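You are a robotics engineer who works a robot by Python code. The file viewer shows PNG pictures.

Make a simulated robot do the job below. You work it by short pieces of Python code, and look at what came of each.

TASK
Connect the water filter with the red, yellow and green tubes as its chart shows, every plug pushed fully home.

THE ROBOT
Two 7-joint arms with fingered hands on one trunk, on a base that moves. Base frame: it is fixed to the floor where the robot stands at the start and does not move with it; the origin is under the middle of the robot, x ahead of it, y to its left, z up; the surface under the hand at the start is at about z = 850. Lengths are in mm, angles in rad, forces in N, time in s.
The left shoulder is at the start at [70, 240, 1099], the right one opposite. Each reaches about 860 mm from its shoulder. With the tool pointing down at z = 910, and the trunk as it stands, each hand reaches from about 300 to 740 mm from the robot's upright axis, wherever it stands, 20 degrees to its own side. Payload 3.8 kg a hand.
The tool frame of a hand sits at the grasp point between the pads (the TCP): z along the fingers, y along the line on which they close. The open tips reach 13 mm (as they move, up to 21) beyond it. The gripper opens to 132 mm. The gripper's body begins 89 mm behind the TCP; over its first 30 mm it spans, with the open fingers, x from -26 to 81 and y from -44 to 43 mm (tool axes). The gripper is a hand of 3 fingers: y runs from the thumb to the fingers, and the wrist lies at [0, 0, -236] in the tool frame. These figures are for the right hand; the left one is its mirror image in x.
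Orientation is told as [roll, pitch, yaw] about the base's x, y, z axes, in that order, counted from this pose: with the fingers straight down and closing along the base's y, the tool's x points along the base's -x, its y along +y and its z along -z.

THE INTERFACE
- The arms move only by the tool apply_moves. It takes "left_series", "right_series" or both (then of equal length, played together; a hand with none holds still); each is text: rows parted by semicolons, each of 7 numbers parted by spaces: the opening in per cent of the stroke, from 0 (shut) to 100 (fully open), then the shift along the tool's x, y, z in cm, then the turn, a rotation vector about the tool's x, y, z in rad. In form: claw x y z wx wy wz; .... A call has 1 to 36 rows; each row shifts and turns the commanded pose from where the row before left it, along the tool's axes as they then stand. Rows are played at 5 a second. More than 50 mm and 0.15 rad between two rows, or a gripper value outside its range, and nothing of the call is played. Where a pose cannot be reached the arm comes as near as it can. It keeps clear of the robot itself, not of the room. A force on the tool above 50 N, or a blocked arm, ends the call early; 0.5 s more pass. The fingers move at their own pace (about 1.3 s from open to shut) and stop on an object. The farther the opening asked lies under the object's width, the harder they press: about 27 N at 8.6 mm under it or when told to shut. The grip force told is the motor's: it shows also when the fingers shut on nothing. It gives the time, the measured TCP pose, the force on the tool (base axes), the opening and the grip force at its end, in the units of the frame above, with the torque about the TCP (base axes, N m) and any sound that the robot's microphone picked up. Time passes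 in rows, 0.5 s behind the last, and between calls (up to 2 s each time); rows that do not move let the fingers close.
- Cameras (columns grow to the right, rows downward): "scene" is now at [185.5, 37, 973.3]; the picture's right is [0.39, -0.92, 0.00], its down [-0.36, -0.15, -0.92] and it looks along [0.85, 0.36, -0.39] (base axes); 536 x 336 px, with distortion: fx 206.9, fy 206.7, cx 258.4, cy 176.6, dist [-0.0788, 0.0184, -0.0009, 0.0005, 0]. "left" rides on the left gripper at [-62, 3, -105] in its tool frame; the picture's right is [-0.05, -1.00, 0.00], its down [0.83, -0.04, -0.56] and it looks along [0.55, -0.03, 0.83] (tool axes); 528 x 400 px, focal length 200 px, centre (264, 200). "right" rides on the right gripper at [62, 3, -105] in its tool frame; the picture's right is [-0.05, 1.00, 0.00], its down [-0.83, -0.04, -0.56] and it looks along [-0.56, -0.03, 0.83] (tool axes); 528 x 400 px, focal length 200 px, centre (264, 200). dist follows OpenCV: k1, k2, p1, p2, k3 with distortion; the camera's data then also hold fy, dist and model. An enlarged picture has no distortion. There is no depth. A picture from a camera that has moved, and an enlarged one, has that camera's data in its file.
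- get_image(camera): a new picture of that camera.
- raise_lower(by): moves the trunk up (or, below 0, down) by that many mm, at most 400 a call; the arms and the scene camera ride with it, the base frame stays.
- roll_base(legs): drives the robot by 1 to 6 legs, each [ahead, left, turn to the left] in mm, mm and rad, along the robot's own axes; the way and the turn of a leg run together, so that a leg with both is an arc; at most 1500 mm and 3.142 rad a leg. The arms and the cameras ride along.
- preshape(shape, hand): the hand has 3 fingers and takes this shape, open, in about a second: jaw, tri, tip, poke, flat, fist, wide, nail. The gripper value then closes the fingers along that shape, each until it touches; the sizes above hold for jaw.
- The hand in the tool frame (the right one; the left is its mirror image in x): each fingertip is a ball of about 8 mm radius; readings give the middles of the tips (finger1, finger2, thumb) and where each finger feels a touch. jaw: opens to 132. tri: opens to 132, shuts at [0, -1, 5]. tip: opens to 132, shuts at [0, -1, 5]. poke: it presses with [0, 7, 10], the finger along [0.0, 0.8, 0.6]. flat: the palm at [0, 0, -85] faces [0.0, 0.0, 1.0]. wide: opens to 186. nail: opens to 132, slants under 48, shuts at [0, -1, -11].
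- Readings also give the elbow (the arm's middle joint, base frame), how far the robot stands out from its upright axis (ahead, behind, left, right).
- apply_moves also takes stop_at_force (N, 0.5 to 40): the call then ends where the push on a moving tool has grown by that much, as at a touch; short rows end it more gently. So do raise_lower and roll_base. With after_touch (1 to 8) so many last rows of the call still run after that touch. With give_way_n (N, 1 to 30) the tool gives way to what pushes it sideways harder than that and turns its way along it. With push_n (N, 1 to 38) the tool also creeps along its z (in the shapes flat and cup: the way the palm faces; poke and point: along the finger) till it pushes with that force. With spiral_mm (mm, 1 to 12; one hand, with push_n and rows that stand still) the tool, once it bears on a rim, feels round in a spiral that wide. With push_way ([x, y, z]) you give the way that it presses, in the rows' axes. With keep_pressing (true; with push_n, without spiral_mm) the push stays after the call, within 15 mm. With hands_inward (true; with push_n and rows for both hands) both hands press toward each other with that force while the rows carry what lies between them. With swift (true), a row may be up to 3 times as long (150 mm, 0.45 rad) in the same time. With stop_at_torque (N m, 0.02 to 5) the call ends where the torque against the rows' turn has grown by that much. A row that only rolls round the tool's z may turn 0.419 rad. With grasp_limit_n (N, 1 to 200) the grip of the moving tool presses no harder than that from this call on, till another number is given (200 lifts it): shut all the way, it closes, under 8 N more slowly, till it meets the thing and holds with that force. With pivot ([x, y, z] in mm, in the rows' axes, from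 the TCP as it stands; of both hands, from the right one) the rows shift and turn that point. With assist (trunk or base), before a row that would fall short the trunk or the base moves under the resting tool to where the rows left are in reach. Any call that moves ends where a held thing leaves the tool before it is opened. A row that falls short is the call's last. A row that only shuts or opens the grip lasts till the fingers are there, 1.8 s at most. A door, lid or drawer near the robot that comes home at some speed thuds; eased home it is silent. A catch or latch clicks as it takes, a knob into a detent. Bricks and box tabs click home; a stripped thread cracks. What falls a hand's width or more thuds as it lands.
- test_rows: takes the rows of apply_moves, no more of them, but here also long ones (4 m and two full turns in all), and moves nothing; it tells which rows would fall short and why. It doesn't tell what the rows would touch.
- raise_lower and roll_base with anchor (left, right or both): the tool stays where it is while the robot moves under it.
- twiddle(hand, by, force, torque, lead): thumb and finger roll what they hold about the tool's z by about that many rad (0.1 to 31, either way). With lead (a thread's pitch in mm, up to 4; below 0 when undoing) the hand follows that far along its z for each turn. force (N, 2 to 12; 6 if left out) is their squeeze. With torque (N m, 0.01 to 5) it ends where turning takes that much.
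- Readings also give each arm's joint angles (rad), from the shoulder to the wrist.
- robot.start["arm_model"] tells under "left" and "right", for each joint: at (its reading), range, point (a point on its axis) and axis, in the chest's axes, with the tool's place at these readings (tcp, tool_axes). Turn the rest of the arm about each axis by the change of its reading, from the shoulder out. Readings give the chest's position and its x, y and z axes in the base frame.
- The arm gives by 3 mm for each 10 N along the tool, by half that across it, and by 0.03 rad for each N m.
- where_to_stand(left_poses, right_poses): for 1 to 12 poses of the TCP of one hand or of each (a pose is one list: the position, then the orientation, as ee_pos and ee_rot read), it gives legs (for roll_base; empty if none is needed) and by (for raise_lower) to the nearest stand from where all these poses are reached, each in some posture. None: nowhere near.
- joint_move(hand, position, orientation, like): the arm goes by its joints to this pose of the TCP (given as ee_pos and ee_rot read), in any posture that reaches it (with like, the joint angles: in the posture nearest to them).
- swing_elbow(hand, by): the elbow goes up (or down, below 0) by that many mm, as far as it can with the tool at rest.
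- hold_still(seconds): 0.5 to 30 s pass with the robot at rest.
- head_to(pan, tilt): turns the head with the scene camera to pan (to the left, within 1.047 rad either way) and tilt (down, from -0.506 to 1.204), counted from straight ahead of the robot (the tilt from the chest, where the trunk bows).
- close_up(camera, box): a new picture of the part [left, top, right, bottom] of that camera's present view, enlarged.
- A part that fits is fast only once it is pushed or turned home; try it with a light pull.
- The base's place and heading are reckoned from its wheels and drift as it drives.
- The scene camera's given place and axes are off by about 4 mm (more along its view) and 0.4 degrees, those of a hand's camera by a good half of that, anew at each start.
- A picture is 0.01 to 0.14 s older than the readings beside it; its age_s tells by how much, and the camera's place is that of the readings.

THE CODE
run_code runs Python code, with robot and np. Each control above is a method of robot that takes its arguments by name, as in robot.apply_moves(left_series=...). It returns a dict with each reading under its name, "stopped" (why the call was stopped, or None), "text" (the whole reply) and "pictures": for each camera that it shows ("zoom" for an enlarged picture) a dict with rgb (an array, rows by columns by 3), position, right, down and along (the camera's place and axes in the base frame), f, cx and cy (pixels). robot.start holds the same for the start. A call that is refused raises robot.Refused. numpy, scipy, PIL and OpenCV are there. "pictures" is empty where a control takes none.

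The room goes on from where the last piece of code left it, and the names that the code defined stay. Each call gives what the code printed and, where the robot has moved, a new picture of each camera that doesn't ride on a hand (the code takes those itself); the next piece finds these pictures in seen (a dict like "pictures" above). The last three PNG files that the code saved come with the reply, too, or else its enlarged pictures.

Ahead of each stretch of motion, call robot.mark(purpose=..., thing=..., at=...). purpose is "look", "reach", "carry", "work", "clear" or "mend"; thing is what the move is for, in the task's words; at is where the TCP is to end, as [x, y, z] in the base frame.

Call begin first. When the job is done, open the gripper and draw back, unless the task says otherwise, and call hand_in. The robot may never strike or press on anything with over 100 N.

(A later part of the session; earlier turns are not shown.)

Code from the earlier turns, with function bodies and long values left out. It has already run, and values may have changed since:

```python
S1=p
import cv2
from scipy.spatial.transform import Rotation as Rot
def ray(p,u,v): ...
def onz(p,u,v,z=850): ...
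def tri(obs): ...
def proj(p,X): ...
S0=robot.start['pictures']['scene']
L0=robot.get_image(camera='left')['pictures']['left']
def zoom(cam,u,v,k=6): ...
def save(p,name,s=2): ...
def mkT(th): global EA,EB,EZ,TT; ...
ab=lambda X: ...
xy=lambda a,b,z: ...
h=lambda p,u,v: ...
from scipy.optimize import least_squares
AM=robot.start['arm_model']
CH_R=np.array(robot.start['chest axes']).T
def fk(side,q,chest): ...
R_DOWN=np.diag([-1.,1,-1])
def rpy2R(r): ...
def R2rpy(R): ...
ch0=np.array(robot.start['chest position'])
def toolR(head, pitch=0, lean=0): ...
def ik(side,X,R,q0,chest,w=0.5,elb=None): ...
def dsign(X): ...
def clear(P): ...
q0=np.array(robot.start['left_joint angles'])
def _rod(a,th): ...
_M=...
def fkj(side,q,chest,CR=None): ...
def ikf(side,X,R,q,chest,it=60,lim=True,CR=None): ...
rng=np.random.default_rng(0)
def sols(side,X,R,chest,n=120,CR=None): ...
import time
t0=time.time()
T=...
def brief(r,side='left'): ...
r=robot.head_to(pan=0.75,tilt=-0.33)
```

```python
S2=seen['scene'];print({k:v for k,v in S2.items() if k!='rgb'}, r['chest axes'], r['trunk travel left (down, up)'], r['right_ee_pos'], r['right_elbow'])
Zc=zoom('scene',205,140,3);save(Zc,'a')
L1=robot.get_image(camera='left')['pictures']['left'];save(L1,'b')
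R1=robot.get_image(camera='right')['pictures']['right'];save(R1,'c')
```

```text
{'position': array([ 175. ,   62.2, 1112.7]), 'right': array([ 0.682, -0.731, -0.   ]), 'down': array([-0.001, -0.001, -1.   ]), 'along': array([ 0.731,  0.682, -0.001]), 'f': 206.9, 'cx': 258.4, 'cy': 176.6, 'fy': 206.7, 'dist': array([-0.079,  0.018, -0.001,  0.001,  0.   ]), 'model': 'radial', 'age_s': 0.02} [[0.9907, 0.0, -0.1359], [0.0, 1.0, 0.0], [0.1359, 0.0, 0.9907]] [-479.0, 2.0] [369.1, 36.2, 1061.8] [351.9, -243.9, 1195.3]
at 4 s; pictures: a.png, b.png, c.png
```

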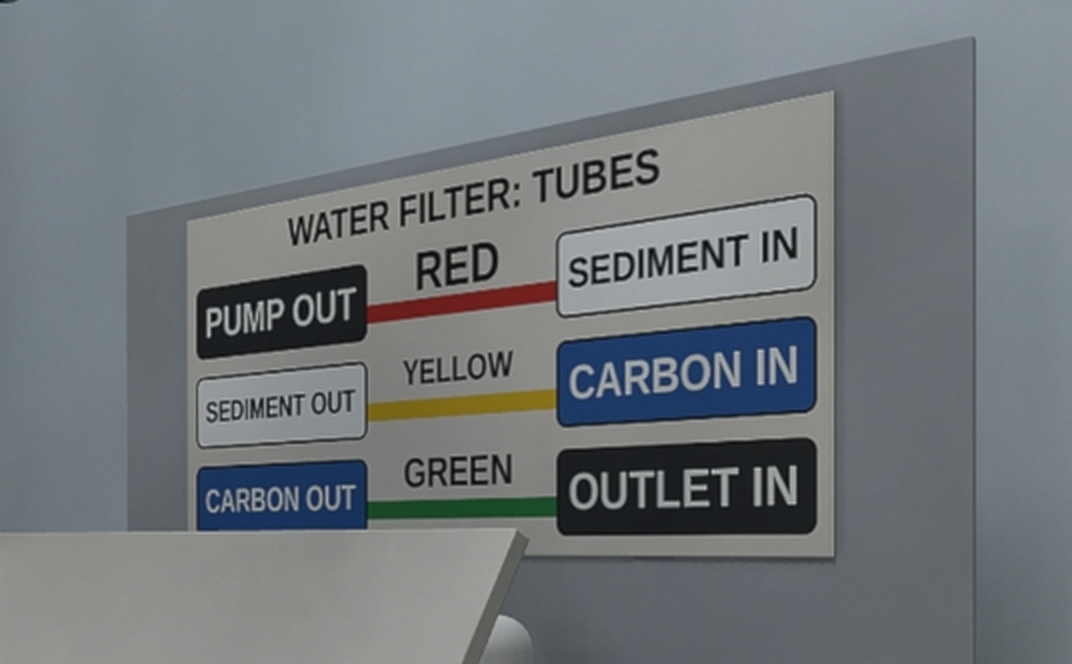

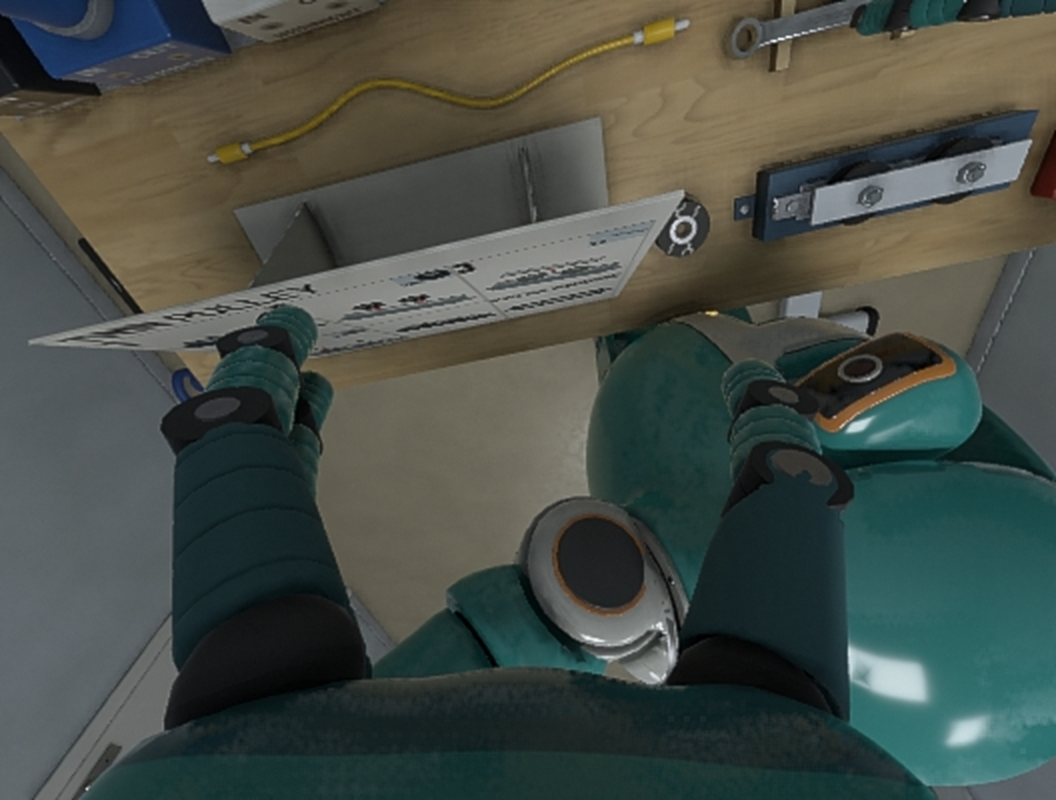

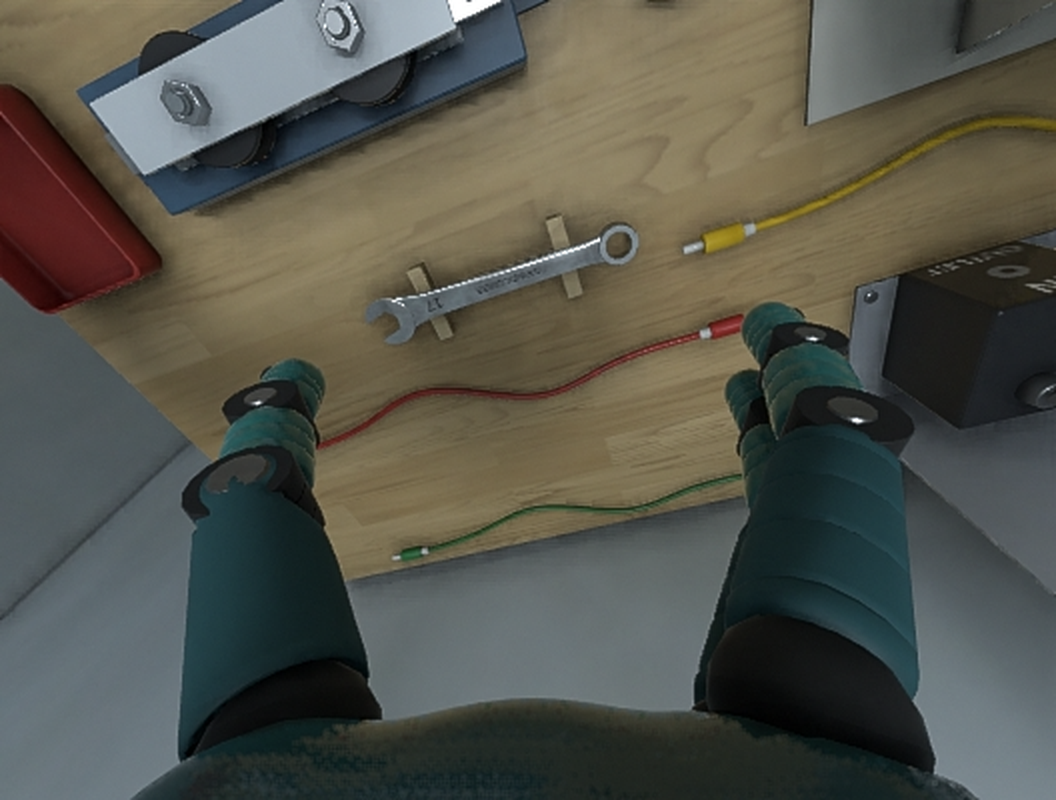

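```python
CH_R=np.array(r['chest axes']).T;CH=np.array(r['chest position'])
P,Rt,_=fkj('left',np.array(r['left_joint angles']),CH);print(P[[1,3,5,7]],r['left_ee_pos'],r['left_elbow'])
def topview(p,z=853,ar=(250,730),br=(-420,760),s=1.0,grid=50):
    a=np.arange(ar[1],ar[0],-1/s);b=np.arange(br[1],br[0],-1/s)
    A,B=np.meshgrid(a,b,indexing='ij')
    X=np.stack([A,B,np.full_like(A,z)],-1).reshape(-1,3)@TT
    uv=proj(p,X).reshape(len(a),len(b),2).astype(np.float32)
    dep=((X-p['position'])@p['along']).reshape(len(a),len(b));uv[dep<20]=-10
    im=cv2.remap(p['rgb'],uv[...,0],uv[...,1],cv2.INTER_CUBIC)
    im=np.ascontiguousarray(im);ov=im.copy()
    for aa in range(int(np.ceil(ar[0]/grid))*grid,ar[1],grid):
        y=int((ar[1]-aa)*s);cv2.line(ov,(0,y),(im.shape[1],y),(255,255,255),1);cv2.putText(im,str(aa),(2,y-2),0,0.4,(0,255,255),1);cv2.putText(ov,str(aa),(2,y-2),0,0.4,(0,255,255),1)
    for bb in range(int(np.ceil(br[0]/grid))*grid,br[1],grid):
        x=int((br[1]-bb)*s);cv2.line(ov,(x,0),(x,im.shape[0]),(255,255,255),1);cv2.putText(im,str(bb),(x+2,12),0,0.4,(0,255,255),1);cv2.putText(ov,str(bb),(x+2,12),0,0.4,(0,255,255),1)
    return cv2.addWeighted(im,0.75,ov,0.25,0)
save(np.vstack([topview(L1,ar=(150,560)),topview(R1,ar=(300,730))]),'a',1)
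print('panel TR',ab(tri([h(Zc,974,37),(S1,294.5,44.5)])[0]))
for n,(u,v) in dict(TR=(974,37),TL=(127,216)).items():
    o,d=ray(*h(Zc,u,v));o=ab(o);d=ab(d);print(n,o+d*(612-o[0])/d[0])
print('sign TR',[ (ab(x),e) for x,e in [tri([h(Zc,524,533),(S1,226,59.5),(L0,374,107),h(L1,684,190)])]])
o,d=ray(*h(L1,29,342));print('sign TL',ab(o+d*(1118-o[2])/d[2]))
Zl=zoom('left',70,40,3.5);save(Zl,'b')
```

```text
[[  14.627  242.258 1179.59 ]
 [  10.332  479.392 1399.941]
 [ 230.116  293.995 1482.016]
 [ 230.212  293.652 1245.655]] [228.6, 293.9, 1246.1] [12.1, 479.5, 1399.5]
panel TR [ 610.045  175.572 1310.599]
TR [ 612.     177.559 1311.876]
TL [ 612.     721.474 1312.296]
sign TR [(array([ 317.08 ,  132.775, 1115.223]), array([0.94 , 0.738, 0.651, 1.266]))]
sign TL [ 324.254  536.384 1118.   ]
at 4 s; pictures: a.png, b.png
```

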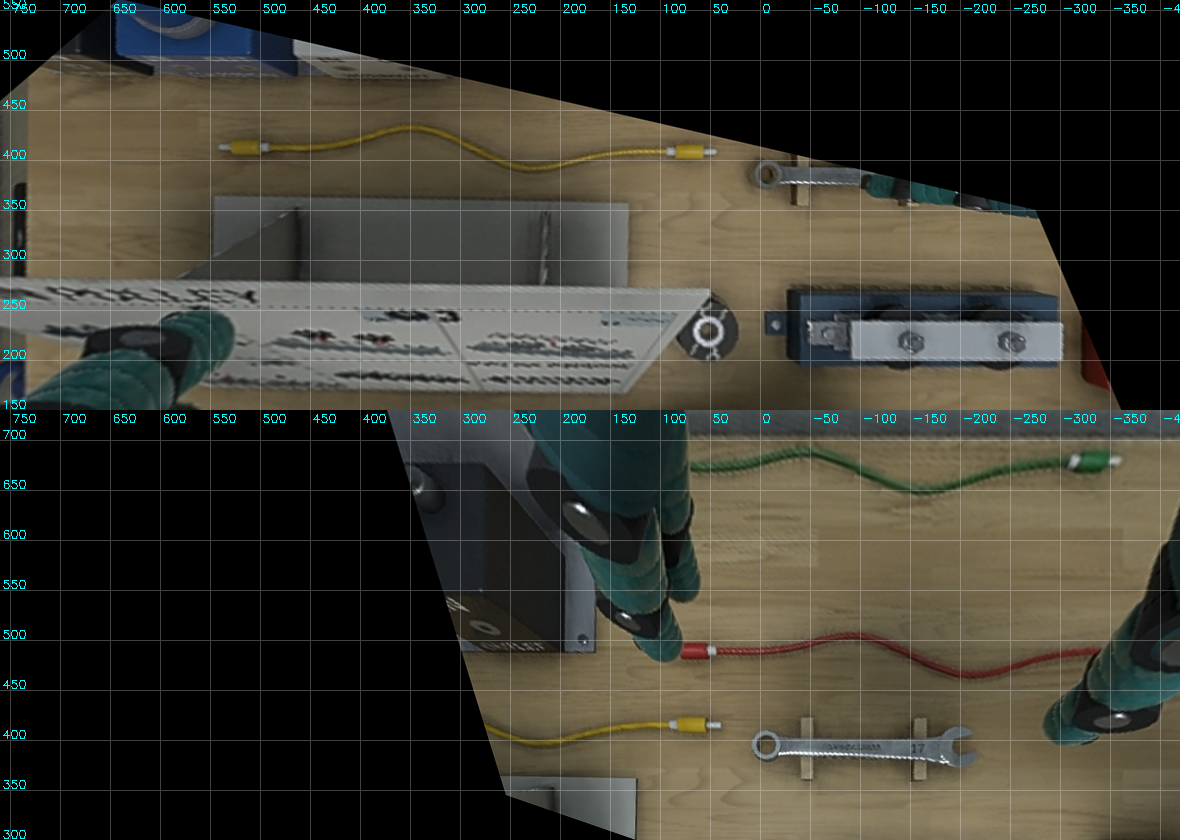

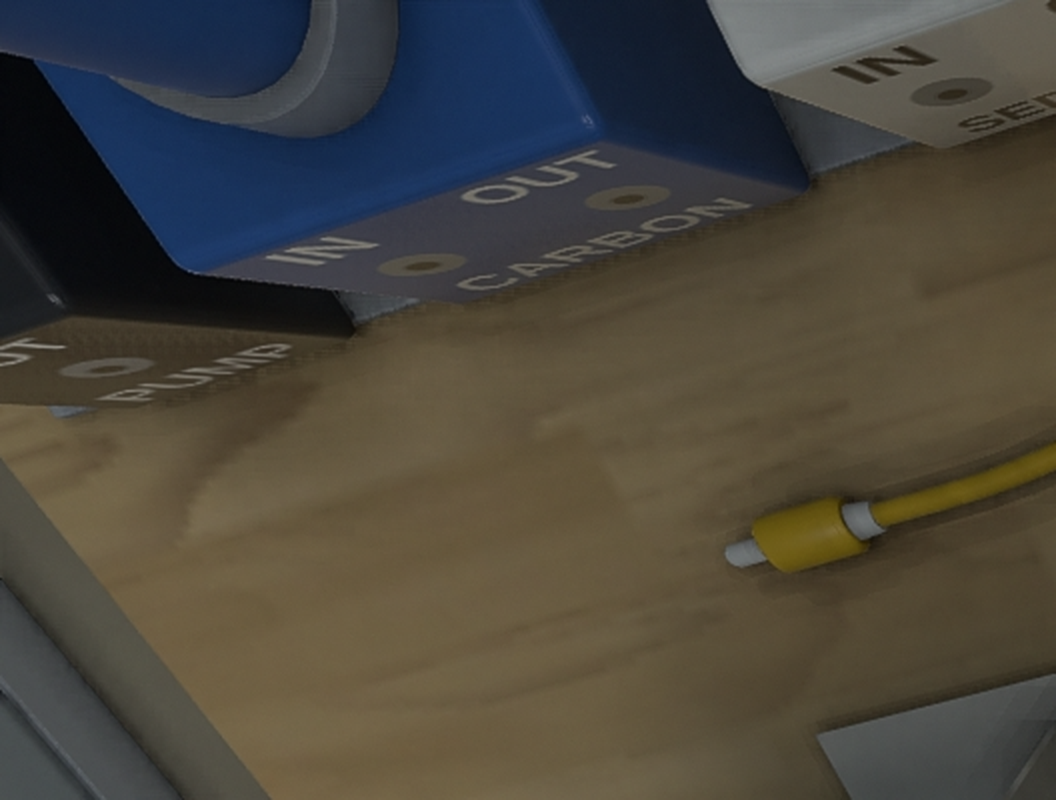

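```python
Zf=zoom('scene',105,45,3.5);save(Zf,'a')
Zf2=zoom('scene',385,190,2.3);save(Zf2,'b')
Zg=zoom('scene',310,283,6);save(Zg,'c')
for q in (Zf,Zf2,Zg):print({k:v for k,v in q.items() if k!='rgb'})
X=np.array(r['left_ee_pos']);R=rpy2R(r['left_ee_rot'])
for t in r['left_fingertips']:print(proj(Zf,X+R@t)*2, (X+R@t-Zf['position'])@Zf['along'])
```

```text
{'position': array([ 175. ,   62.2, 1112.7]), 'right': array([ 0.682, -0.731, -0.   ]), 'down': array([-0.001, -0.001, -1.   ]), 'along': array([ 0.731,  0.682, -0.001]), 'f': 624.5, 'cx': 765.8, 'cy': 580.6, 'age_s': 0.02}
{'position': array([ 175. ,   62.2, 1112.7]), 'right': array([ 0.682, -0.731, -0.   ]), 'down': array([-0.001, -0.001, -1.   ]), 'along': array([ 0.731,  0.682, -0.001]), 'f': 431.5, 'cx': -18.8, 'cy': 134.4, 'age_s': 0.02}
{'position': array([ 175. ,   62.2, 1112.7]), 'right': array([ 0.682, -0.731, -0.   ]), 'down': array([-0.001, -0.001, -1.   ]), 'along': array([ 0.731,  0.682, -0.001]), 'f': 1109.6, 'cx': -21.6, 'cy': -426.4, 'age_s': 0.02}
[662.302 536.865] 256.68903842826444
[509.19  487.407] 238.54305657545555
[859.962  53.16 ] 146.28931202040346
at 4 s; pictures: a.png, b.png, c.png
```

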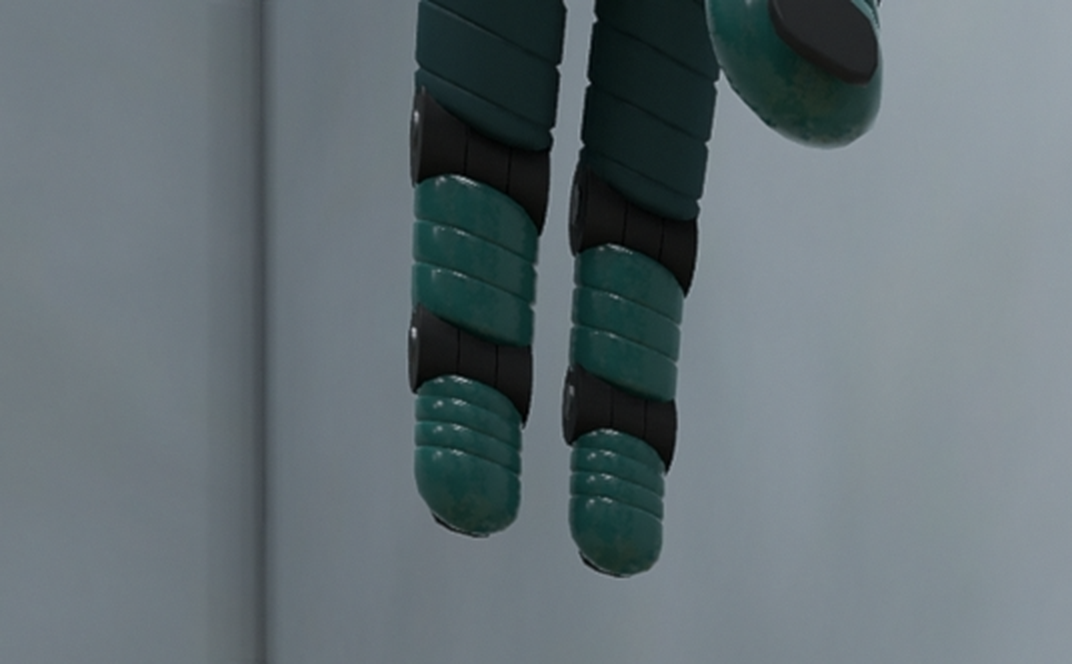

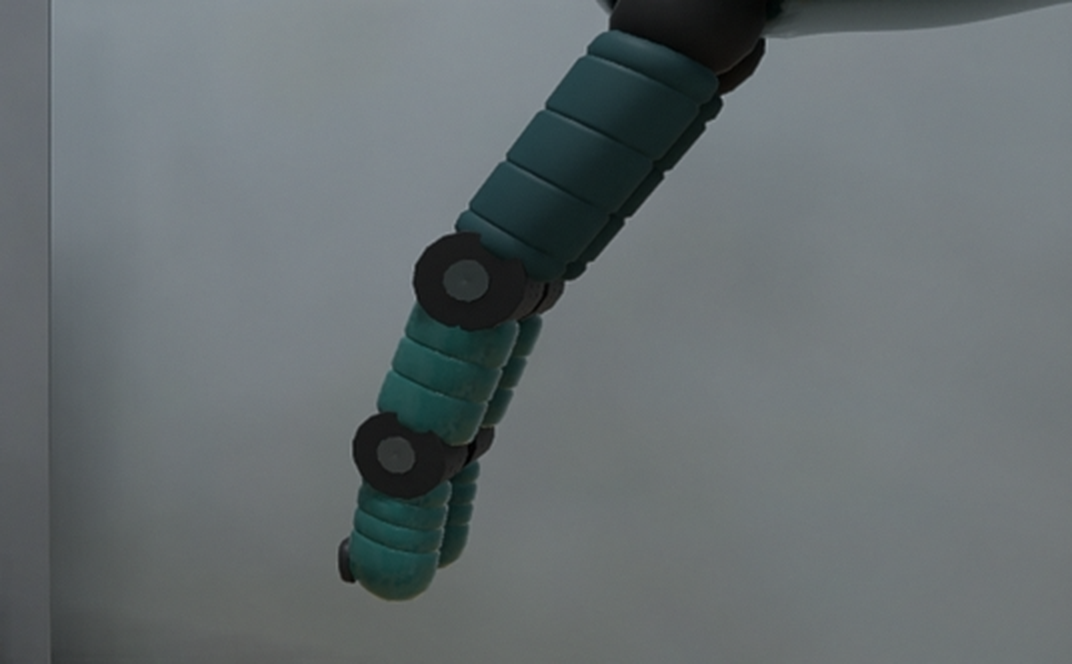

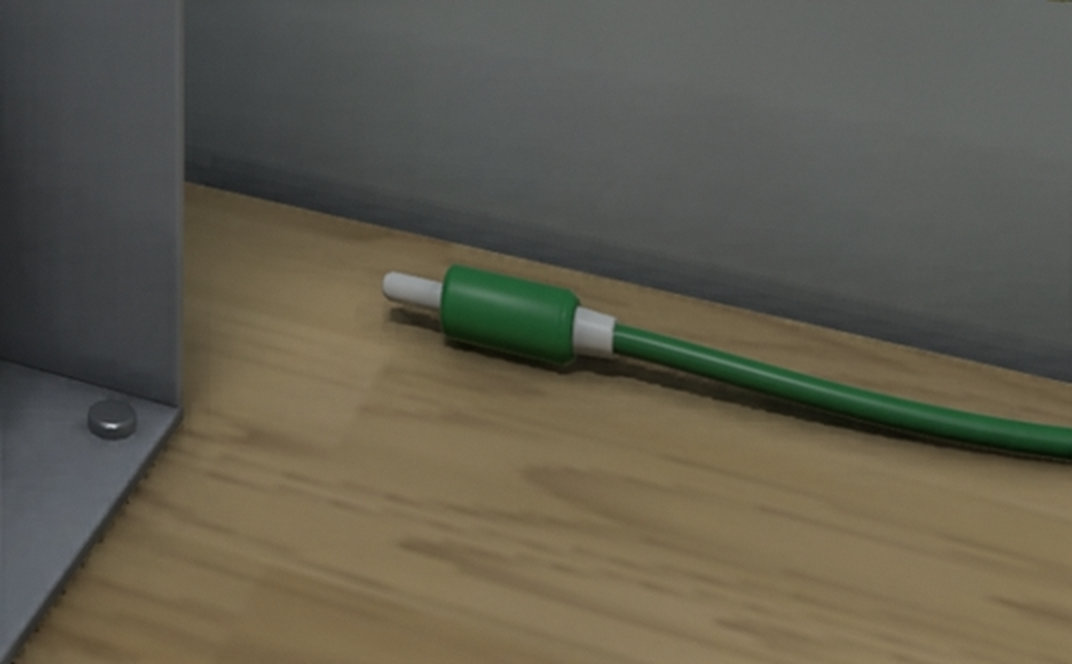

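```python
robot.mark(purpose="reach", thing="plug of the red tube", at=xy(488,62,863).round().tolist())
r=robot.preshape(shape='tip',hand='left');brief(r)
L2=robot.get_image(camera='left')['pictures']['left'];save(L2,'a')
Zf=zoom('scene',105,45,2.5);save(Zf,'b')
```

```text
t 4.7 stop None | pos [ 300.5  219.6 1246.3] rot [0.0, 0.0, 0.001] F [ 0.4 -0.1 -0.4] T [0.01, -0.01, -0.03] w 131.7 g 0.0
   q [0.436, 2.281, 0.412, 2.042, -0.597, 1.766, -0.812] elb [ 144.  458. 1400.] chest [-14.1, -0.1, 1181.7] tips [[-12.5, 74.1, 5.4], [12.1, 73.9, 5.0], [0.2, -74.3, 3.8]]
at 5 s; pictures: scene, a.png, b.png
```

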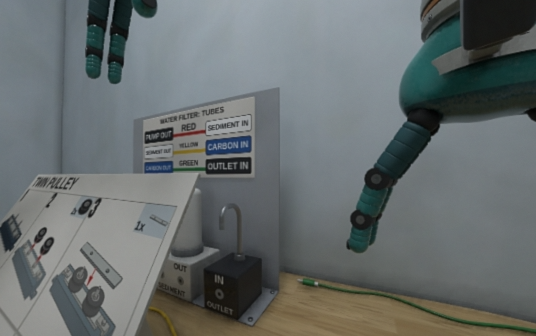

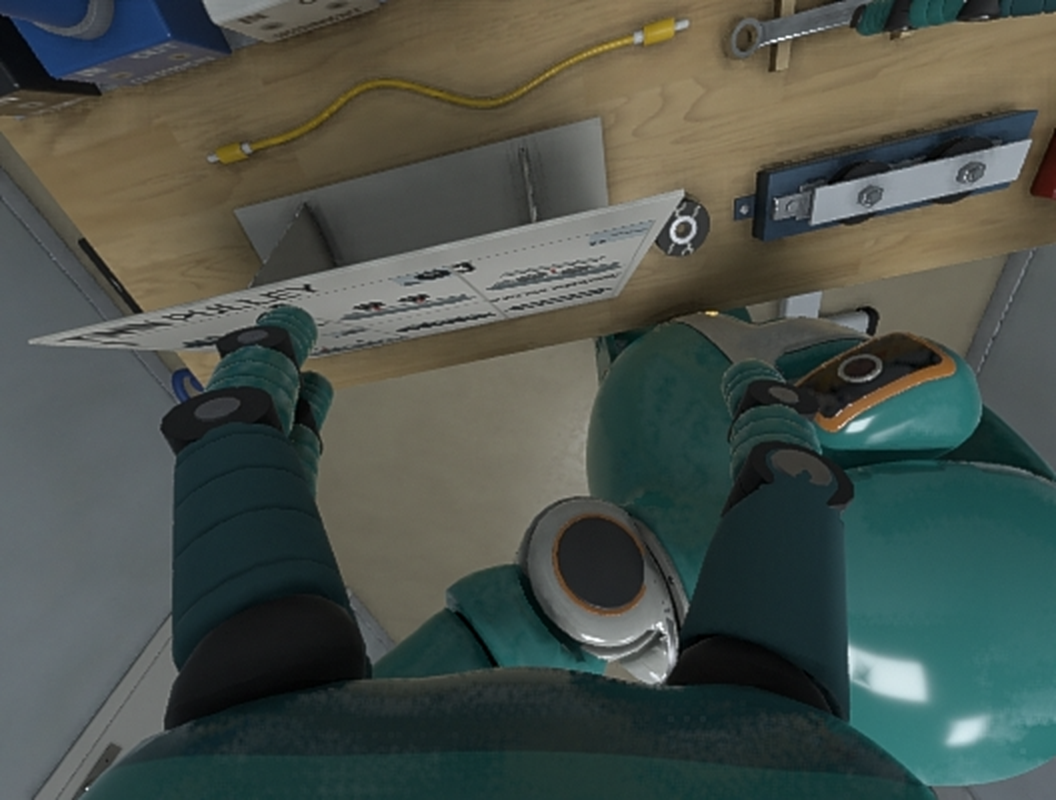

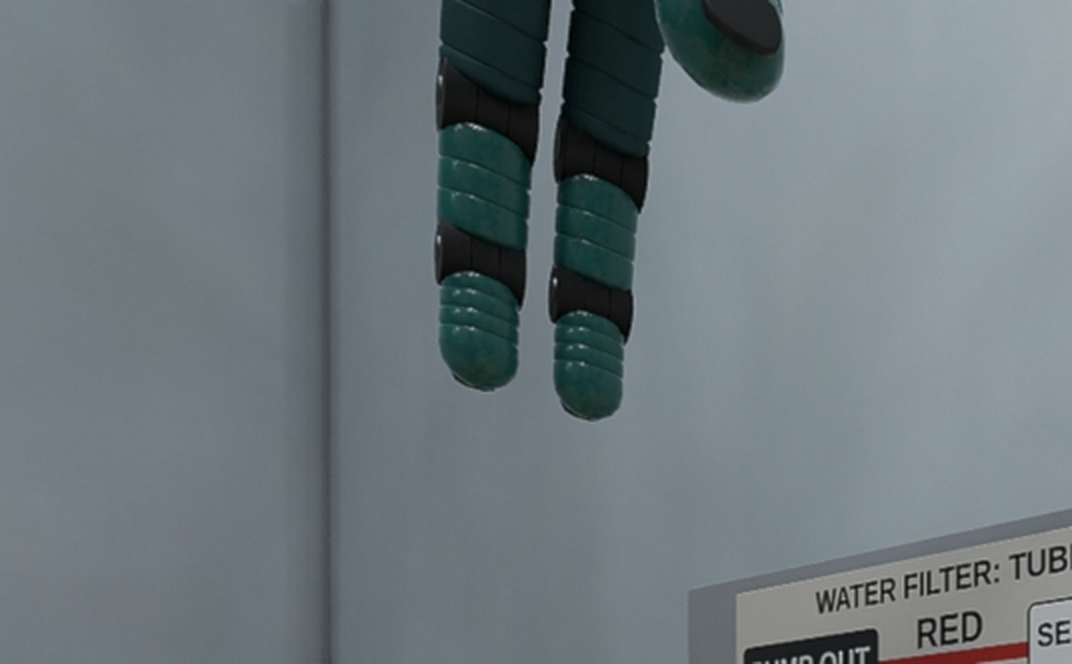

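```python
TH=np.radians(15.3);mkT(TH)
def dbox(X,lo,hi):
    X=np.atleast_2d(X);d=np.maximum(np.maximum(np.array(lo)-X,X-np.array(hi)),0);return np.linalg.norm(d,axis=1)
def dsignv(X):
    X=np.atleast_2d(X);A=np.array([165,850.]);B=np.array([321,1117.]);az=X[:,[0,2]]
    t=np.clip((az-A)@(B-A)/((B-A)@(B-A)),0,1);d=np.linalg.norm(az-(A+t[:,None]*(B-A)),axis=1)
    return np.hypot(d,np.maximum(np.maximum(134-X[:,1],X[:,1]-555),0))
def obst(Xb):
    X=np.atleast_2d(Xb)@TT.T
    return np.stack([dsignv(X),dbox(X,[608,180,850],[616,730,1312]),dbox(X,[498,320,850],[600,700,1075])],1)
def clear(P):
    t=np.linspace(0,1,16)[:,None]
    o=[obst(P[i]+t*(P[j]-P[i])).min(0) for i,j in ((1,3),(3,5),(5,7))]
    return np.array([o[0][:2].min(),o[1].min(),o[2][:2].min()])
qn=np.array(r['left_joint angles']);Xn=np.array(r['left_ee_pos'])
def pathinfo(q0,q1,n=25):
    Ps=[fkj('left',q0+(q1-q0)*t,CH)[0] for t in np.linspace(0,1,n)]
    Tp=np.array([P[7] for P in Ps]);A,B=Tp[0],Tp[-1]
    t=np.clip((Tp-A)@(B-A)/((B-A)@(B-A)),0,1);dev=np.linalg.norm(Tp-(A+t[:,None]*(B-A)),axis=1).max()
    cl=np.array([clear(P) for P in Ps]).min(0)
    return dev,Tp[:,2].min()-min(A[2],B[2]),cl,Tp
for name,(a,b,z_,hd) in dict(yelL=(412,512,863,90),carbin=(464,548,897,0),yelR=(405,150,863,-90),sedout=(464,352,897,0),redL=(488,62,863,90),pump=(464,652,897,0),up1=(420,512,1150,90),up2=(420,400,1150,90),up3=(450,60,1100,90)).items():
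    S=[s for s in sols('left',xy(a,b,z_),toolR(hd),CH,150) if s[0][5]<0 and s[0][4]>0]
    S.sort(key=lambda s:-s[1][3][2]);print(name)
    for s in S[:18:3]:
        pi=pathinfo(qn,s[0]) if name.startswith('up') else None
        print('   ',s[0].round(2),round(s[2],2),ab(s[1][3]).round(),s[3].round(),'' if pi is None else (round(pi[0]),round(pi[1]),pi[2].round()))
```

```text
yelL
    [-0.59  2.25 -0.3   1.69  2.48 -0.59 -0.16] 0.32 [ 232.  464. 1333.] [222.  62.  93.] 
    [-0.48  2.15 -0.31  1.69  2.29 -0.66 -0.03] 0.41 [ 214.  483. 1322.] [223.  57.  93.] 
    [ 0.18  2.   -0.79  1.73  2.   -0.82  0.12] 0.57 [ 184.  513. 1293.] [221.  46.  93.] 
    [ 0.55  1.98 -1.13  1.75  1.95 -0.85  0.14] 0.58 [ 180.  517. 1288.] [220.  44.  93.] 
    [ 0.81  1.98 -1.38  1.75  1.92 -0.86  0.15] 0.59 [ 178.  519. 1286.] [219.  43.  93.] 
    [ 1.68  1.99 -2.21  1.74  1.82 -0.91  0.17] 0.35 [ 171.  524. 1276.] [219.  40.  93.] 
carbin
    [-0.79  2.23 -0.04  1.37  2.56 -0.83 -1.86] 0.3 [ 242.  466. 1316.] [209.  68. 143.] 
    [-0.94  2.04  0.35  1.36  2.21 -0.97 -1.67] 0.22 [ 212.  500. 1287.] [202.  68. 143.] 
    [-1.01  2.02  0.45  1.36  2.18 -0.99 -1.65] 0.14 [ 209.  502. 1284.] [201.  68. 143.] 
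    [ 2.03  1.87 -2.53  1.45  2.02 -1.01 -1.62] 0.03 [ 207.  510. 1282.] [200.  68. 143.] 
    [-1.15  2.    0.62  1.35  2.14 -1.01 -1.64] 0.0 [ 206.  505. 1279.] [199.  68. 143.] 
    [ 1.88  1.88 -2.36  1.45  2.   -1.02 -1.61] 0.2 [ 205.  511. 1279.] [199.  68. 143.] 
yelR
    [ 2.18  1.02 -2.57  2.17  1.64 -0.55 -1.65] 0.0 [ 363.  304. 1352.] [189.  80.  86.] 
    [ 2.17  1.03 -2.56  2.17  1.64 -0.56 -1.65] 0.01 [ 363.  306. 1351.] [188.  80.  86.] 
    [ 1.84  1.26 -2.1   2.19  1.5  -0.91 -1.65] 0.33 [ 358.  380. 1284.] [149.  77.  86.] 
    [ 1.66  1.31 -1.87  2.19  1.46 -1.03 -1.66] 0.32 [ 353.  400. 1255.] [128.  74.  86.] 
    [ 1.01  1.26 -1.05  2.19  1.34 -1.45 -1.74] 0.33 [ 328.  436. 1142.] [26. 25. 86.] 
    [ 0.93  1.23 -0.95  2.18  1.32 -1.51 -1.75] 0.33 [ 324.  437. 1124.] [ 8.  8. 86.] 
sedout
    [-0.68  2.56  0.02  1.83  2.5  -0.58 -1.34] 0.01 [ 282.  377. 1369.] [220.  68. 143.] 
    [-0.69  2.48  0.09  1.83  2.35 -0.63 -1.23] 0.09 [ 275.  397. 1361.] [219.  68. 143.] 
    [-0.84  2.25  0.42  1.82  2.01 -0.84 -1.01] 0.32 [ 254.  452. 1322.] [207.  68. 143.] 
    [-1.13  2.14  0.81  1.8   1.86 -0.98 -0.95] 0.02 [ 243.  475. 1293.] [192.  68. 143.] 
    [-1.15  2.14  0.83  1.8   1.85 -0.98 -0.95] 0.0 [ 243.  476. 1292.] [191.  68. 143.] 
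    [ 1.42  1.77 -1.67  1.94  1.69 -1.1  -0.88] 0.58 [ 240.  499. 1266.] [170.  68. 143.] 
redL
    [ 2.17  0.68 -2.56  1.75  2.33 -0.54  1.01] 0.0 [ 379.  195. 1344.] [181. 148. 168.] 
    [ 2.16  0.69 -2.54  1.75  2.29 -0.55  1.04] 0.03 [ 381.  200. 1342.] [179. 148. 168.] 
    [ 2.11  0.75 -2.45  1.75  2.15 -0.62  1.13] 0.11 [ 386.  219. 1333.] [173. 147. 168.] 
    [ 2.02  0.84 -2.3   1.76  1.98 -0.73  1.22] 0.27 [ 392.  248. 1313.] [161. 145. 168.] 
    [ 1.92  0.91 -2.14  1.76  1.85 -0.85  1.28] 0.43 [ 396.  273. 1290.] [146. 143. 168.] 
    [ 1.44  1.01 -1.45  1.77  1.5  -1.3   1.34] 0.71 [ 394.  333. 1182.] [ 68.  97. 168.] 
pump
    [ 1.69  1.72 -2.51  0.98  2.5  -1.03 -2.13] 0.06 [ 246.  495. 1266.] [167.  68. 144.] 
    [ 1.63  1.74 -2.41  0.99  2.45 -1.04 -2.11] 0.15 [ 243.  498. 1263.] [166.  68. 144.] 
    [ 1.5   1.76 -2.22  0.99  2.38 -1.07 -2.08] 0.34 [ 237.  502. 1258.] [164.  68. 144.] 
    [ 1.12  1.79 -1.72  1.    2.26 -1.12 -2.02] 0.6 [ 226.  511. 1247.] [161.  68. 144.] 
    [ 0.69  1.78 -1.2   1.    2.15 -1.17 -1.98] 0.71 [ 216.  518. 1234.] [157.  68. 144.] 
    [ 0.18  1.68 -0.43  0.98  1.88 -1.31 -1.91] 0.69 [ 200.  529. 1201.] [147.  61. 144.] 
up1
    [ 0.27  2.52 -0.68  1.52  2.57 -1.34 -0.24] 0.05 [ 137.  425. 1430.] [244. 202. 104.] (364, 0, array([241., 191.,   0.]))
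    [ 0.36  2.46 -0.67  1.52  2.47 -1.39 -0.17] 0.11 [ 131.  443. 1418.] [242. 202. 104.] (369, 0, array([241., 195.,   0.]))
    [ 0.88  2.23 -0.8   1.55  2.12 -1.63  0.04] 0.34 [ 123.  499. 1354.] [237. 202. 104.] (391, 0, array([237., 202.,   9.]))
    [ 1.07  2.18 -0.9   1.56  2.04 -1.69  0.08] 0.31 [ 125.  509. 1337.] [237. 202. 104.] (397, 0, array([237., 202.,  13.]))
    [ 1.42  2.13 -1.14  1.57  1.94 -1.78  0.12] 0.22 [ 130.  520. 1313.] [238. 202. 104.] (405, 0, array([237., 202.,  19.]))
    [ 1.74  2.12 -1.38  1.58  1.87 -1.85  0.15] 0.16 [ 135.  525. 1297.] [241. 202. 104.] (412, 0, array([237., 202.,  25.]))
up2
    [ 0.42  2.44 -0.43  1.79  2.39 -1.39  0.21] 0.13 [ 126.  443. 1418.] [242. 202. 104.] (344, 0, array([241., 202.,   1.]))
    [ 0.55  2.32 -0.43  1.8   2.27 -1.5   0.32] 0.25 [ 130.  471. 1390.] [240. 202. 104.] (351, 0, array([240., 202.,   0.]))
    [ 0.97  2.12 -0.63  1.82  2.08 -1.7   0.46] 0.31 [ 145.  506. 1335.] [237. 202. 104.] (364, 0, array([237., 202.,  12.]))
    [-1.15  1.84  1.63  1.73  1.92 -1.85  0.54] 0.0 [ 162.  521. 1294.] [238. 202. 104.] (370, 0, array([228., 202.,   0.]))
    [-1.15  1.84  1.63  1.73  1.92 -1.85  0.54] 0.0 [ 162.  521. 1294.] [238. 202. 104.] (370, 0, array([228., 202.,   0.]))
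    [-1.11  1.84  1.59  1.73  1.92 -1.86  0.54] 0.05 [ 163.  521. 1293.] [237. 202. 104.] (371, 0, array([228., 202.,   0.]))
up3
    [ 2.68  0.93 -2.48  1.85  2.5  -1.04  0.95] 0.08 [ 278.  268. 1466.] [250. 200. 149.] (318, -8, array([166., 141., 131.]))
    [ 2.59  1.02 -2.33  1.86  2.38 -1.12  1.05] 0.23 [ 294.  290. 1447.] [242. 200. 149.] (321, -3, array([169., 144., 128.]))
    [ 2.5   1.08 -2.19  1.86  2.28 -1.19  1.12] 0.37 [ 307.  306. 1428.] [234. 199. 149.] (325, 0, array([169., 145., 122.]))
    [ 2.05  1.19 -1.56  1.87  2.01 -1.51  1.33] 0.5 [ 353.  343. 1343.] [186. 190. 149.] (344, 0, array([156., 151.,  92.]))
    [ 1.78  1.15 -1.2   1.87  1.89 -1.7   1.41] 0.31 [ 374.  346. 1290.] [149. 181. 149.] (355, 0, array([133., 137.,  73.]))
    [ 1.62  1.09 -0.97  1.86  1.81 -1.83  1.45] 0.18 [ 386.  340. 1253.] [122. 150. 149.] (362, 0, array([112., 117.,  61.]))
at 5 s; pictures: none, as the robot has not moved
```

```python
for n,(p,u,v) in dict(rw1=(L1,505,130),rw2=(L1,472,195),lw1=(L1,0,82),lw2=(L1,190,315),lw3=(L1,22,399)).items():print(n,ab(onz(p,u,v,0)).round())
for n,(p,u,v) in dict(c1=(R1,95,220),c2=(R1,0,308)).items():print(n,ab(onz(p,u,v,0)).round(),ab(ray(p,u,v)[1]))
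print(ab(R1['position']))
# canister and tap
print('can top',[ (ab(x).round(),e) for x,e in [tri([(S0,53,21),(S1,203,144.5)])]])
print('tap end',[ (ab(x).round(),e) for x,e in [tri([(S0,111,63),(S1,238.5,174),(S2,221.5,231)])]])
print('tap top',[ (ab(x).round(),e) for x,e in [tri([(S0,115,35),(S1,245,154),(S2,229,206)])]])
for tgt in [(420,72,1000,-90),(430,72,1060,-90),(408,72,960,-90)]:
    S=[s for s in sols('left',xy(*tgt[:3]),toolR(tgt[3]),CH,200) if s[0][5]<0 and s[0][4]>0 and s[0][0]>1]
    S.sort(key=lambda s:-s[1][3][2]);print(tgt)
    for s in S[:24:4]:
        pi=pathinfo(qn,s[0])
        print('   ',s[0].round(2),round(s[2],2),ab(s[1][3]).round(),s[3].round(),(round(pi[0]),round(pi[1]),pi[2].round()),(pi[3]@TT.T)[[6,12,18]].round().tolist())
```

```text
rw1 [ -322. -1264.     0.]
rw2 [ -832. -1230.     0.]
lw1 [ 607. 1722.    0.]
lw2 [-2095.  1738.     0.]
lw3 [-4918.  7321.     0.]
c1 [  824. -1555.     0.] [ 0.261 -0.764 -0.59 ]
c2 [ 1499. -3505.     0.] [ 0.31  -0.901 -0.304]
[ 307.358  -42.199 1167.1  ]
can top [(array([ 535.,  388., 1089.]), array([1.84, 1.84]))]
tap end [(array([ 481.,  244., 1015.]), array([0.467, 0.479, 0.287]))]
tap top [(array([ 508.,  248., 1055.]), array([1.307, 0.837, 1.264]))]
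(420, 72, 1000, -90)
    [ 2.57  0.88 -2.56  2.07  2.35 -0.72 -2.05] 0.0 [ 304.  250. 1447.] [240. 167. 117.] (320, -3, array([154., 158., 117.])) [[301.0, 87.0, 1339.0], [443.0, -14.0, 1384.0], [478.0, -125.0, 1144.0]]
    [ 2.45  1.01 -2.37  2.07  2.15 -0.86 -1.89] 0.19 [ 322.  288. 1419.] [227. 167. 117.] (314, 0, array([158., 162., 117.])) [[310.0, 86.0, 1336.0], [456.0, 6.0, 1387.0], [508.0, -94.0, 1164.0]]
    [ 2.25  1.13 -2.1   2.08  1.98 -1.04 -1.77] 0.43 [ 342.  325. 1376.] [205. 165. 117.] (312, 0, array([158., 162., 117.])) [[319.0, 82.0, 1337.0], [474.0, 29.0, 1394.0], [541.0, -53.0, 1181.0]]
    [ 1.7   1.2  -1.39  2.09  1.76 -1.44 -1.64] 0.43 [ 371.  365. 1269.] [135. 154. 117.] (320, 0, array([126., 129., 104.])) [[333.0, 71.0, 1346.0], [505.0, 63.0, 1412.0], [589.0, 20.0, 1194.0]]
    [ 1.2   0.98 -0.73  2.07  1.55 -1.9  -1.6 ] 0.1 [ 381.  352. 1140.] [ 32.  64. 117.] (338, 0, array([32., 46., 59.])) [[348.0, 61.0, 1365.0], [538.0, 98.0, 1432.0], [617.0, 70.0, 1185.0]]
(430, 72, 1060, -90)
    [ 2.65  0.96 -2.5   1.99  2.41 -0.92 -2.11] 0.06 [ 284.  277. 1459.] [247. 208. 126.] (320, -4, array([166., 157., 126.])) [[310.0, 85.0, 1360.0], [472.0, 5.0, 1416.0], [520.0, -97.0, 1186.0]]
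    [ 2.53  1.08 -2.31  2.    2.25 -1.04 -1.98] 0.26 [ 304.  307. 1431.] [235. 208. 126.] (319, 0, array([169., 159., 126.])) [[316.0, 83.0, 1359.0], [481.0, 26.0, 1424.0], [544.0, -67.0, 1208.0]]
    [ 1.96  1.23 -1.56  2.01  1.94 -1.44 -1.74] 0.5 [ 354.  360. 1326.] [176. 200. 125.] (330, 0, array([153., 157., 104.])) [[330.0, 73.0, 1366.0], [505.0, 71.0, 1448.0], [593.0, 19.0, 1240.0]]
    [ 1.54  1.14 -1.    2.    1.78 -1.75 -1.65] 0.26 [ 379.  361. 1238.] [111. 134. 126.] (343, 0, array([107., 112.,  75.])) [[338.0, 64.0, 1378.0], [523.0, 94.0, 1465.0], [612.0, 57.0, 1241.0]]
    [ 1.5   1.12 -0.94  2.    1.76 -1.79 -1.64] 0.22 [ 381.  359. 1227.] [102. 125. 126.] (345, 0, array([ 99., 104.,  71.])) [[340.0, 64.0, 1380.0], [525.0, 97.0, 1467.0], [614.0, 61.0, 1240.0]]
    [ 1.37  1.03 -0.74  2.    1.69 -1.94 -1.62] 0.07 [ 388.  347. 1187.] [ 71.  97. 126.] (352, 0, array([70., 78., 58.])) [[344.0, 62.0, 1388.0], [535.0, 110.0, 1473.0], [621.0, 73.0, 1236.0]]
(408, 72, 960, -90)
    [ 2.48  0.85 -2.55  2.12  2.21 -0.62 -1.91] 0.02 [ 323.  240. 1428.] [230. 133. 107.] (317, 0, array([147., 133., 107.])) [[299.0, 89.0, 1322.0], [423.0, -20.0, 1362.0], [451.0, -135.0, 1124.0]]
    [ 2.43  0.91 -2.47  2.12  2.11 -0.69 -1.84] 0.1 [ 331.  259. 1417.] [224. 133. 107.] (312, 0, array([149., 133., 107.])) [[303.0, 88.0, 1320.0], [431.0, -12.0, 1361.0], [466.0, -122.0, 1132.0]]
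    [ 2.28  1.04 -2.26  2.13  1.94 -0.86 -1.72] 0.31 [ 347.  298. 1383.] [207. 132. 107.] (305, 0, array([151., 132., 107.])) [[313.0, 86.0, 1319.0], [450.0, 7.0, 1363.0], [501.0, -87.0, 1146.0]]
    [ 1.37  1.12 -1.1   2.13  1.58 -1.59 -1.57] 0.38 [ 378.  370. 1191.] [ 74.  93. 107.] (318, 0, array([74., 81., 93.])) [[341.0, 67.0, 1336.0], [516.0, 67.0, 1391.0], [593.0, 37.0, 1159.0]]
    [ 1.23  1.05 -0.92  2.13  1.52 -1.73 -1.58] 0.28 [ 377.  366. 1152.] [ 42.  66. 107.] (323, 0, array([42., 53., 79.])) [[346.0, 64.0, 1342.0], [527.0, 77.0, 1396.0], [603.0, 52.0, 1155.0]]
    [ 1.12  0.97 -0.76  2.12  1.46 -1.86 -1.59] 0.15 [ 374.  358. 1116.] [ 14.  53. 107.] (329, 0, array([14., 29., 65.])) [[351.0, 62.0, 1348.0], [538.0, 88.0, 1401.0], [610.0, 65.0, 1150.0]]
at 5 s; pictures: none, as the robot has not moved
```

```python
from scipy.interpolate import CubicSpline,PchipInterpolator
from scipy.spatial.transform import RotationSpline,Slerp
ST={'r':r}
def pose(side='left',rr=None):
    rr=rr or ST['r'];return np.array(rr[side+'_ee_pos'],float),rpy2R(rr[side+'_ee_rot'])
def path(X0,R0,wps,n=None,vmax=40,wmax=0.13,ease=True):
    Xs=[X0]+[np.array(w[0],float) for w in wps];Rs=Rot.from_matrix([R0]+[w[1] for w in wps])
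    d=[max(np.linalg.norm(Xs[i+1]-Xs[i])/vmax,(Rs[i].inv()*Rs[i+1]).magnitude()/wmax,1e-3) for i in range(len(wps))]
    u=np.r_[0,np.cumsum(d)];tot=u[-1]
    fx=PchipInterpolator(u,np.array(Xs)) if len(wps)>1 else (lambda t:Xs[0]+(Xs[1]-Xs[0])*(np.asarray(t)[:,None]/tot))
    fr=Slerp(u,Rs)
    def mk(n):
        if ease and n>=4:
            k=min(3,n//2);v=np.minimum(np.minimum(np.arange(n)+1,n-np.arange(n))/(k+0.5),1)
        else:v=np.ones(n)
        s=np.clip(np.cumsum(v)/v.sum()*tot,0,tot)
        return list(zip(fx(s),fr(s).as_matrix()))
    if n is not None:return mk(n)
    n=max(1,int(np.ceil(tot)))
    while True:
        Pp=mk(n);rw=torows(X0,R0,Pp,0)
        if np.linalg.norm(rw[:,1:4],axis=1).max()*10<=min(49,vmax*1.15) and np.linalg.norm(rw[:,4:],axis=1).max()<=min(0.148,wmax*1.15):return Pp
        n+=1
def torows(X0,R0,Pp,claw):
    out=[];X,R=X0,R0;cl=np.broadcast_to(claw,(len(Pp),))
    for (X1,R1_),c in zip(Pp,cl):
        out.append(np.r_[c,R.T@(X1-X)/10,Rot.from_matrix(R.T@R1_).as_rotvec()]);X,R=X1,R1_
    return np.array(out)
def txt(rows):return '; '.join(' '.join(f'{v:.4f}' for v in rw) for rw in rows)
def tiltR(head,zdir):
    R=toolR(head);zd=xy(*zdir);zd/=np.linalg.norm(zd);ax=np.cross(R[:,2],zd)
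    return Rot.from_rotvec(ax/np.linalg.norm(ax)*np.arccos(R[:,2]@zd)).as_matrix()@R
XL,RL=pose('left');XR,RR=pose('right')
pr=path(XR,RR,[(xy(440,-240,1000),toolR(-95,-20))],n=18)
pl=path(XL,RL,[(xy(400,110,1215),tiltR(175,(0.2,-0.25,-0.95))),(xy(480,0,1090),tiltR(190,(0.4,-0.5,-0.77)))],n=18)
rowsR=torows(XR,RR,pr,100);rowsL=torows(XL,RL,pl,np.linspace(95,26,18))
print(np.abs(rowsR).max(0),np.abs(rowsL).max(0))
t=robot.test_rows(left_series=txt(rowsL),right_series=txt(rowsR));print(t['text'],[k for k in t])
q=qn.copy()
for X,R in pl:
    q,e,P=ikf('left',X,R,q,CH);print(q.round(2),round(e,1),ab(P[3]).round(),ab(P[5]).round(),clear(P).round())
```

```text
[100.      0.945   1.274   0.39    0.02    0.016   0.112] [95.     1.856  1.255  2.364  0.036  0.035  0.031]
every row is in reach
left fingertips at the last pose, as now bent (base frame): [[457.0, 188.0, 1048.0], [437.0, 177.0, 1041.0], [486.0, 66.0, 1129.0]]
right fingertips at the last pose, as now bent (base frame): [[418.0, -138.0, 991.0], [414.0, -115.0, 1000.0], [562.0, -100.0, 996.0]] ['stopped', 'text', 'every row is in reach', 'left fingertips at the last pose, as now bent (base frame)', 'right fingertips at the last pose, as now bent (base frame)', 'pictures']
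[ 0.42  2.29  0.42  2.04 -0.59  1.75 -0.81] 0.0 [ 136.  457. 1403.] [ 301.  221. 1483.] [241. 338. 131.]
[ 0.39  2.32  0.42  2.02 -0.59  1.7  -0.81] 0.0 [ 137.  451. 1409.] [ 307.  216. 1482.] [242. 341. 129.]
[ 0.34  2.35  0.44  2.   -0.59  1.62 -0.82] 0.0 [ 139.  442. 1416.] [ 315.  209. 1479.] [243. 337. 127.]
[ 0.29  2.38  0.45  1.99 -0.59  1.54 -0.81] 0.0 [ 142.  433. 1423.] [ 324.  201. 1475.] [243. 327. 125.]
[ 0.24  2.41  0.46  1.98 -0.59  1.45 -0.8 ] 0.0 [ 146.  424. 1429.] [ 332.  194. 1469.] [244. 317. 124.]
[ 0.19  2.44  0.47  1.98 -0.59  1.36 -0.78] 0.0 [ 150.  416. 1434.] [ 340.  186. 1461.] [245. 307. 123.]
[ 0.15  2.46  0.48  1.98 -0.59  1.27 -0.76] 0.0 [ 155.  408. 1438.] [ 346.  179. 1452.] [246. 297. 124.]
[ 0.11  2.48  0.49  1.98 -0.6   1.18 -0.74] 0.0 [ 159.  401. 1441.] [ 351.  171. 1442.] [246. 288. 127.]
[ 0.07  2.5   0.49  1.99 -0.6   1.1  -0.71] 0.0 [ 165.  393. 1444.] [ 357.  165. 1432.] [247. 278. 131.]
[ 0.03  2.52  0.5   2.   -0.61  1.   -0.68] 0.0 [ 171.  386. 1445.] [ 363.  159. 1418.] [248. 268. 137.]
[-0.01  2.55  0.5   2.02 -0.61  0.9  -0.65] 0.0 [ 177.  379. 1447.] [ 368.  153. 1402.] [248. 258. 144.]
[-0.08  2.55  0.53  2.03 -0.66  0.8  -0.59] 0.0 [ 189.  375. 1444.] [ 373.  147. 1384.] [250. 248. 152.]
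[-0.15  2.55  0.56  2.05 -0.72  0.7  -0.51] 0.0 [ 201.  370. 1441.] [ 377.  141. 1363.] [251. 240. 157.]
[-0.23  2.56  0.6   2.07 -0.82  0.6  -0.41] 0.0 [ 215.  365. 1436.] [ 380.  135. 1341.] [253. 232. 159.]
[-0.33  2.56  0.66  2.09 -0.97  0.52 -0.25] 0.0 [ 231.  362. 1427.] [ 383.  129. 1317.] [249. 209. 157.]
[-0.43  2.56  0.71  2.1  -1.16  0.46 -0.07] 0.0 [ 246.  359. 1417.] [ 385.  123. 1295.] [244. 189. 152.]
[-0.5   2.56  0.76  2.11 -1.31  0.43  0.07] 0.1 [ 257.  357. 1408.] [ 385.  120. 1280.] [240. 175. 148.]
[-0.54  2.56  0.78  2.11 -1.39  0.42  0.15] 0.0 [ 263.  356. 1404.] [ 386.  118. 1272.] [237. 168. 145.]
at 5 s; pictures: scene
```

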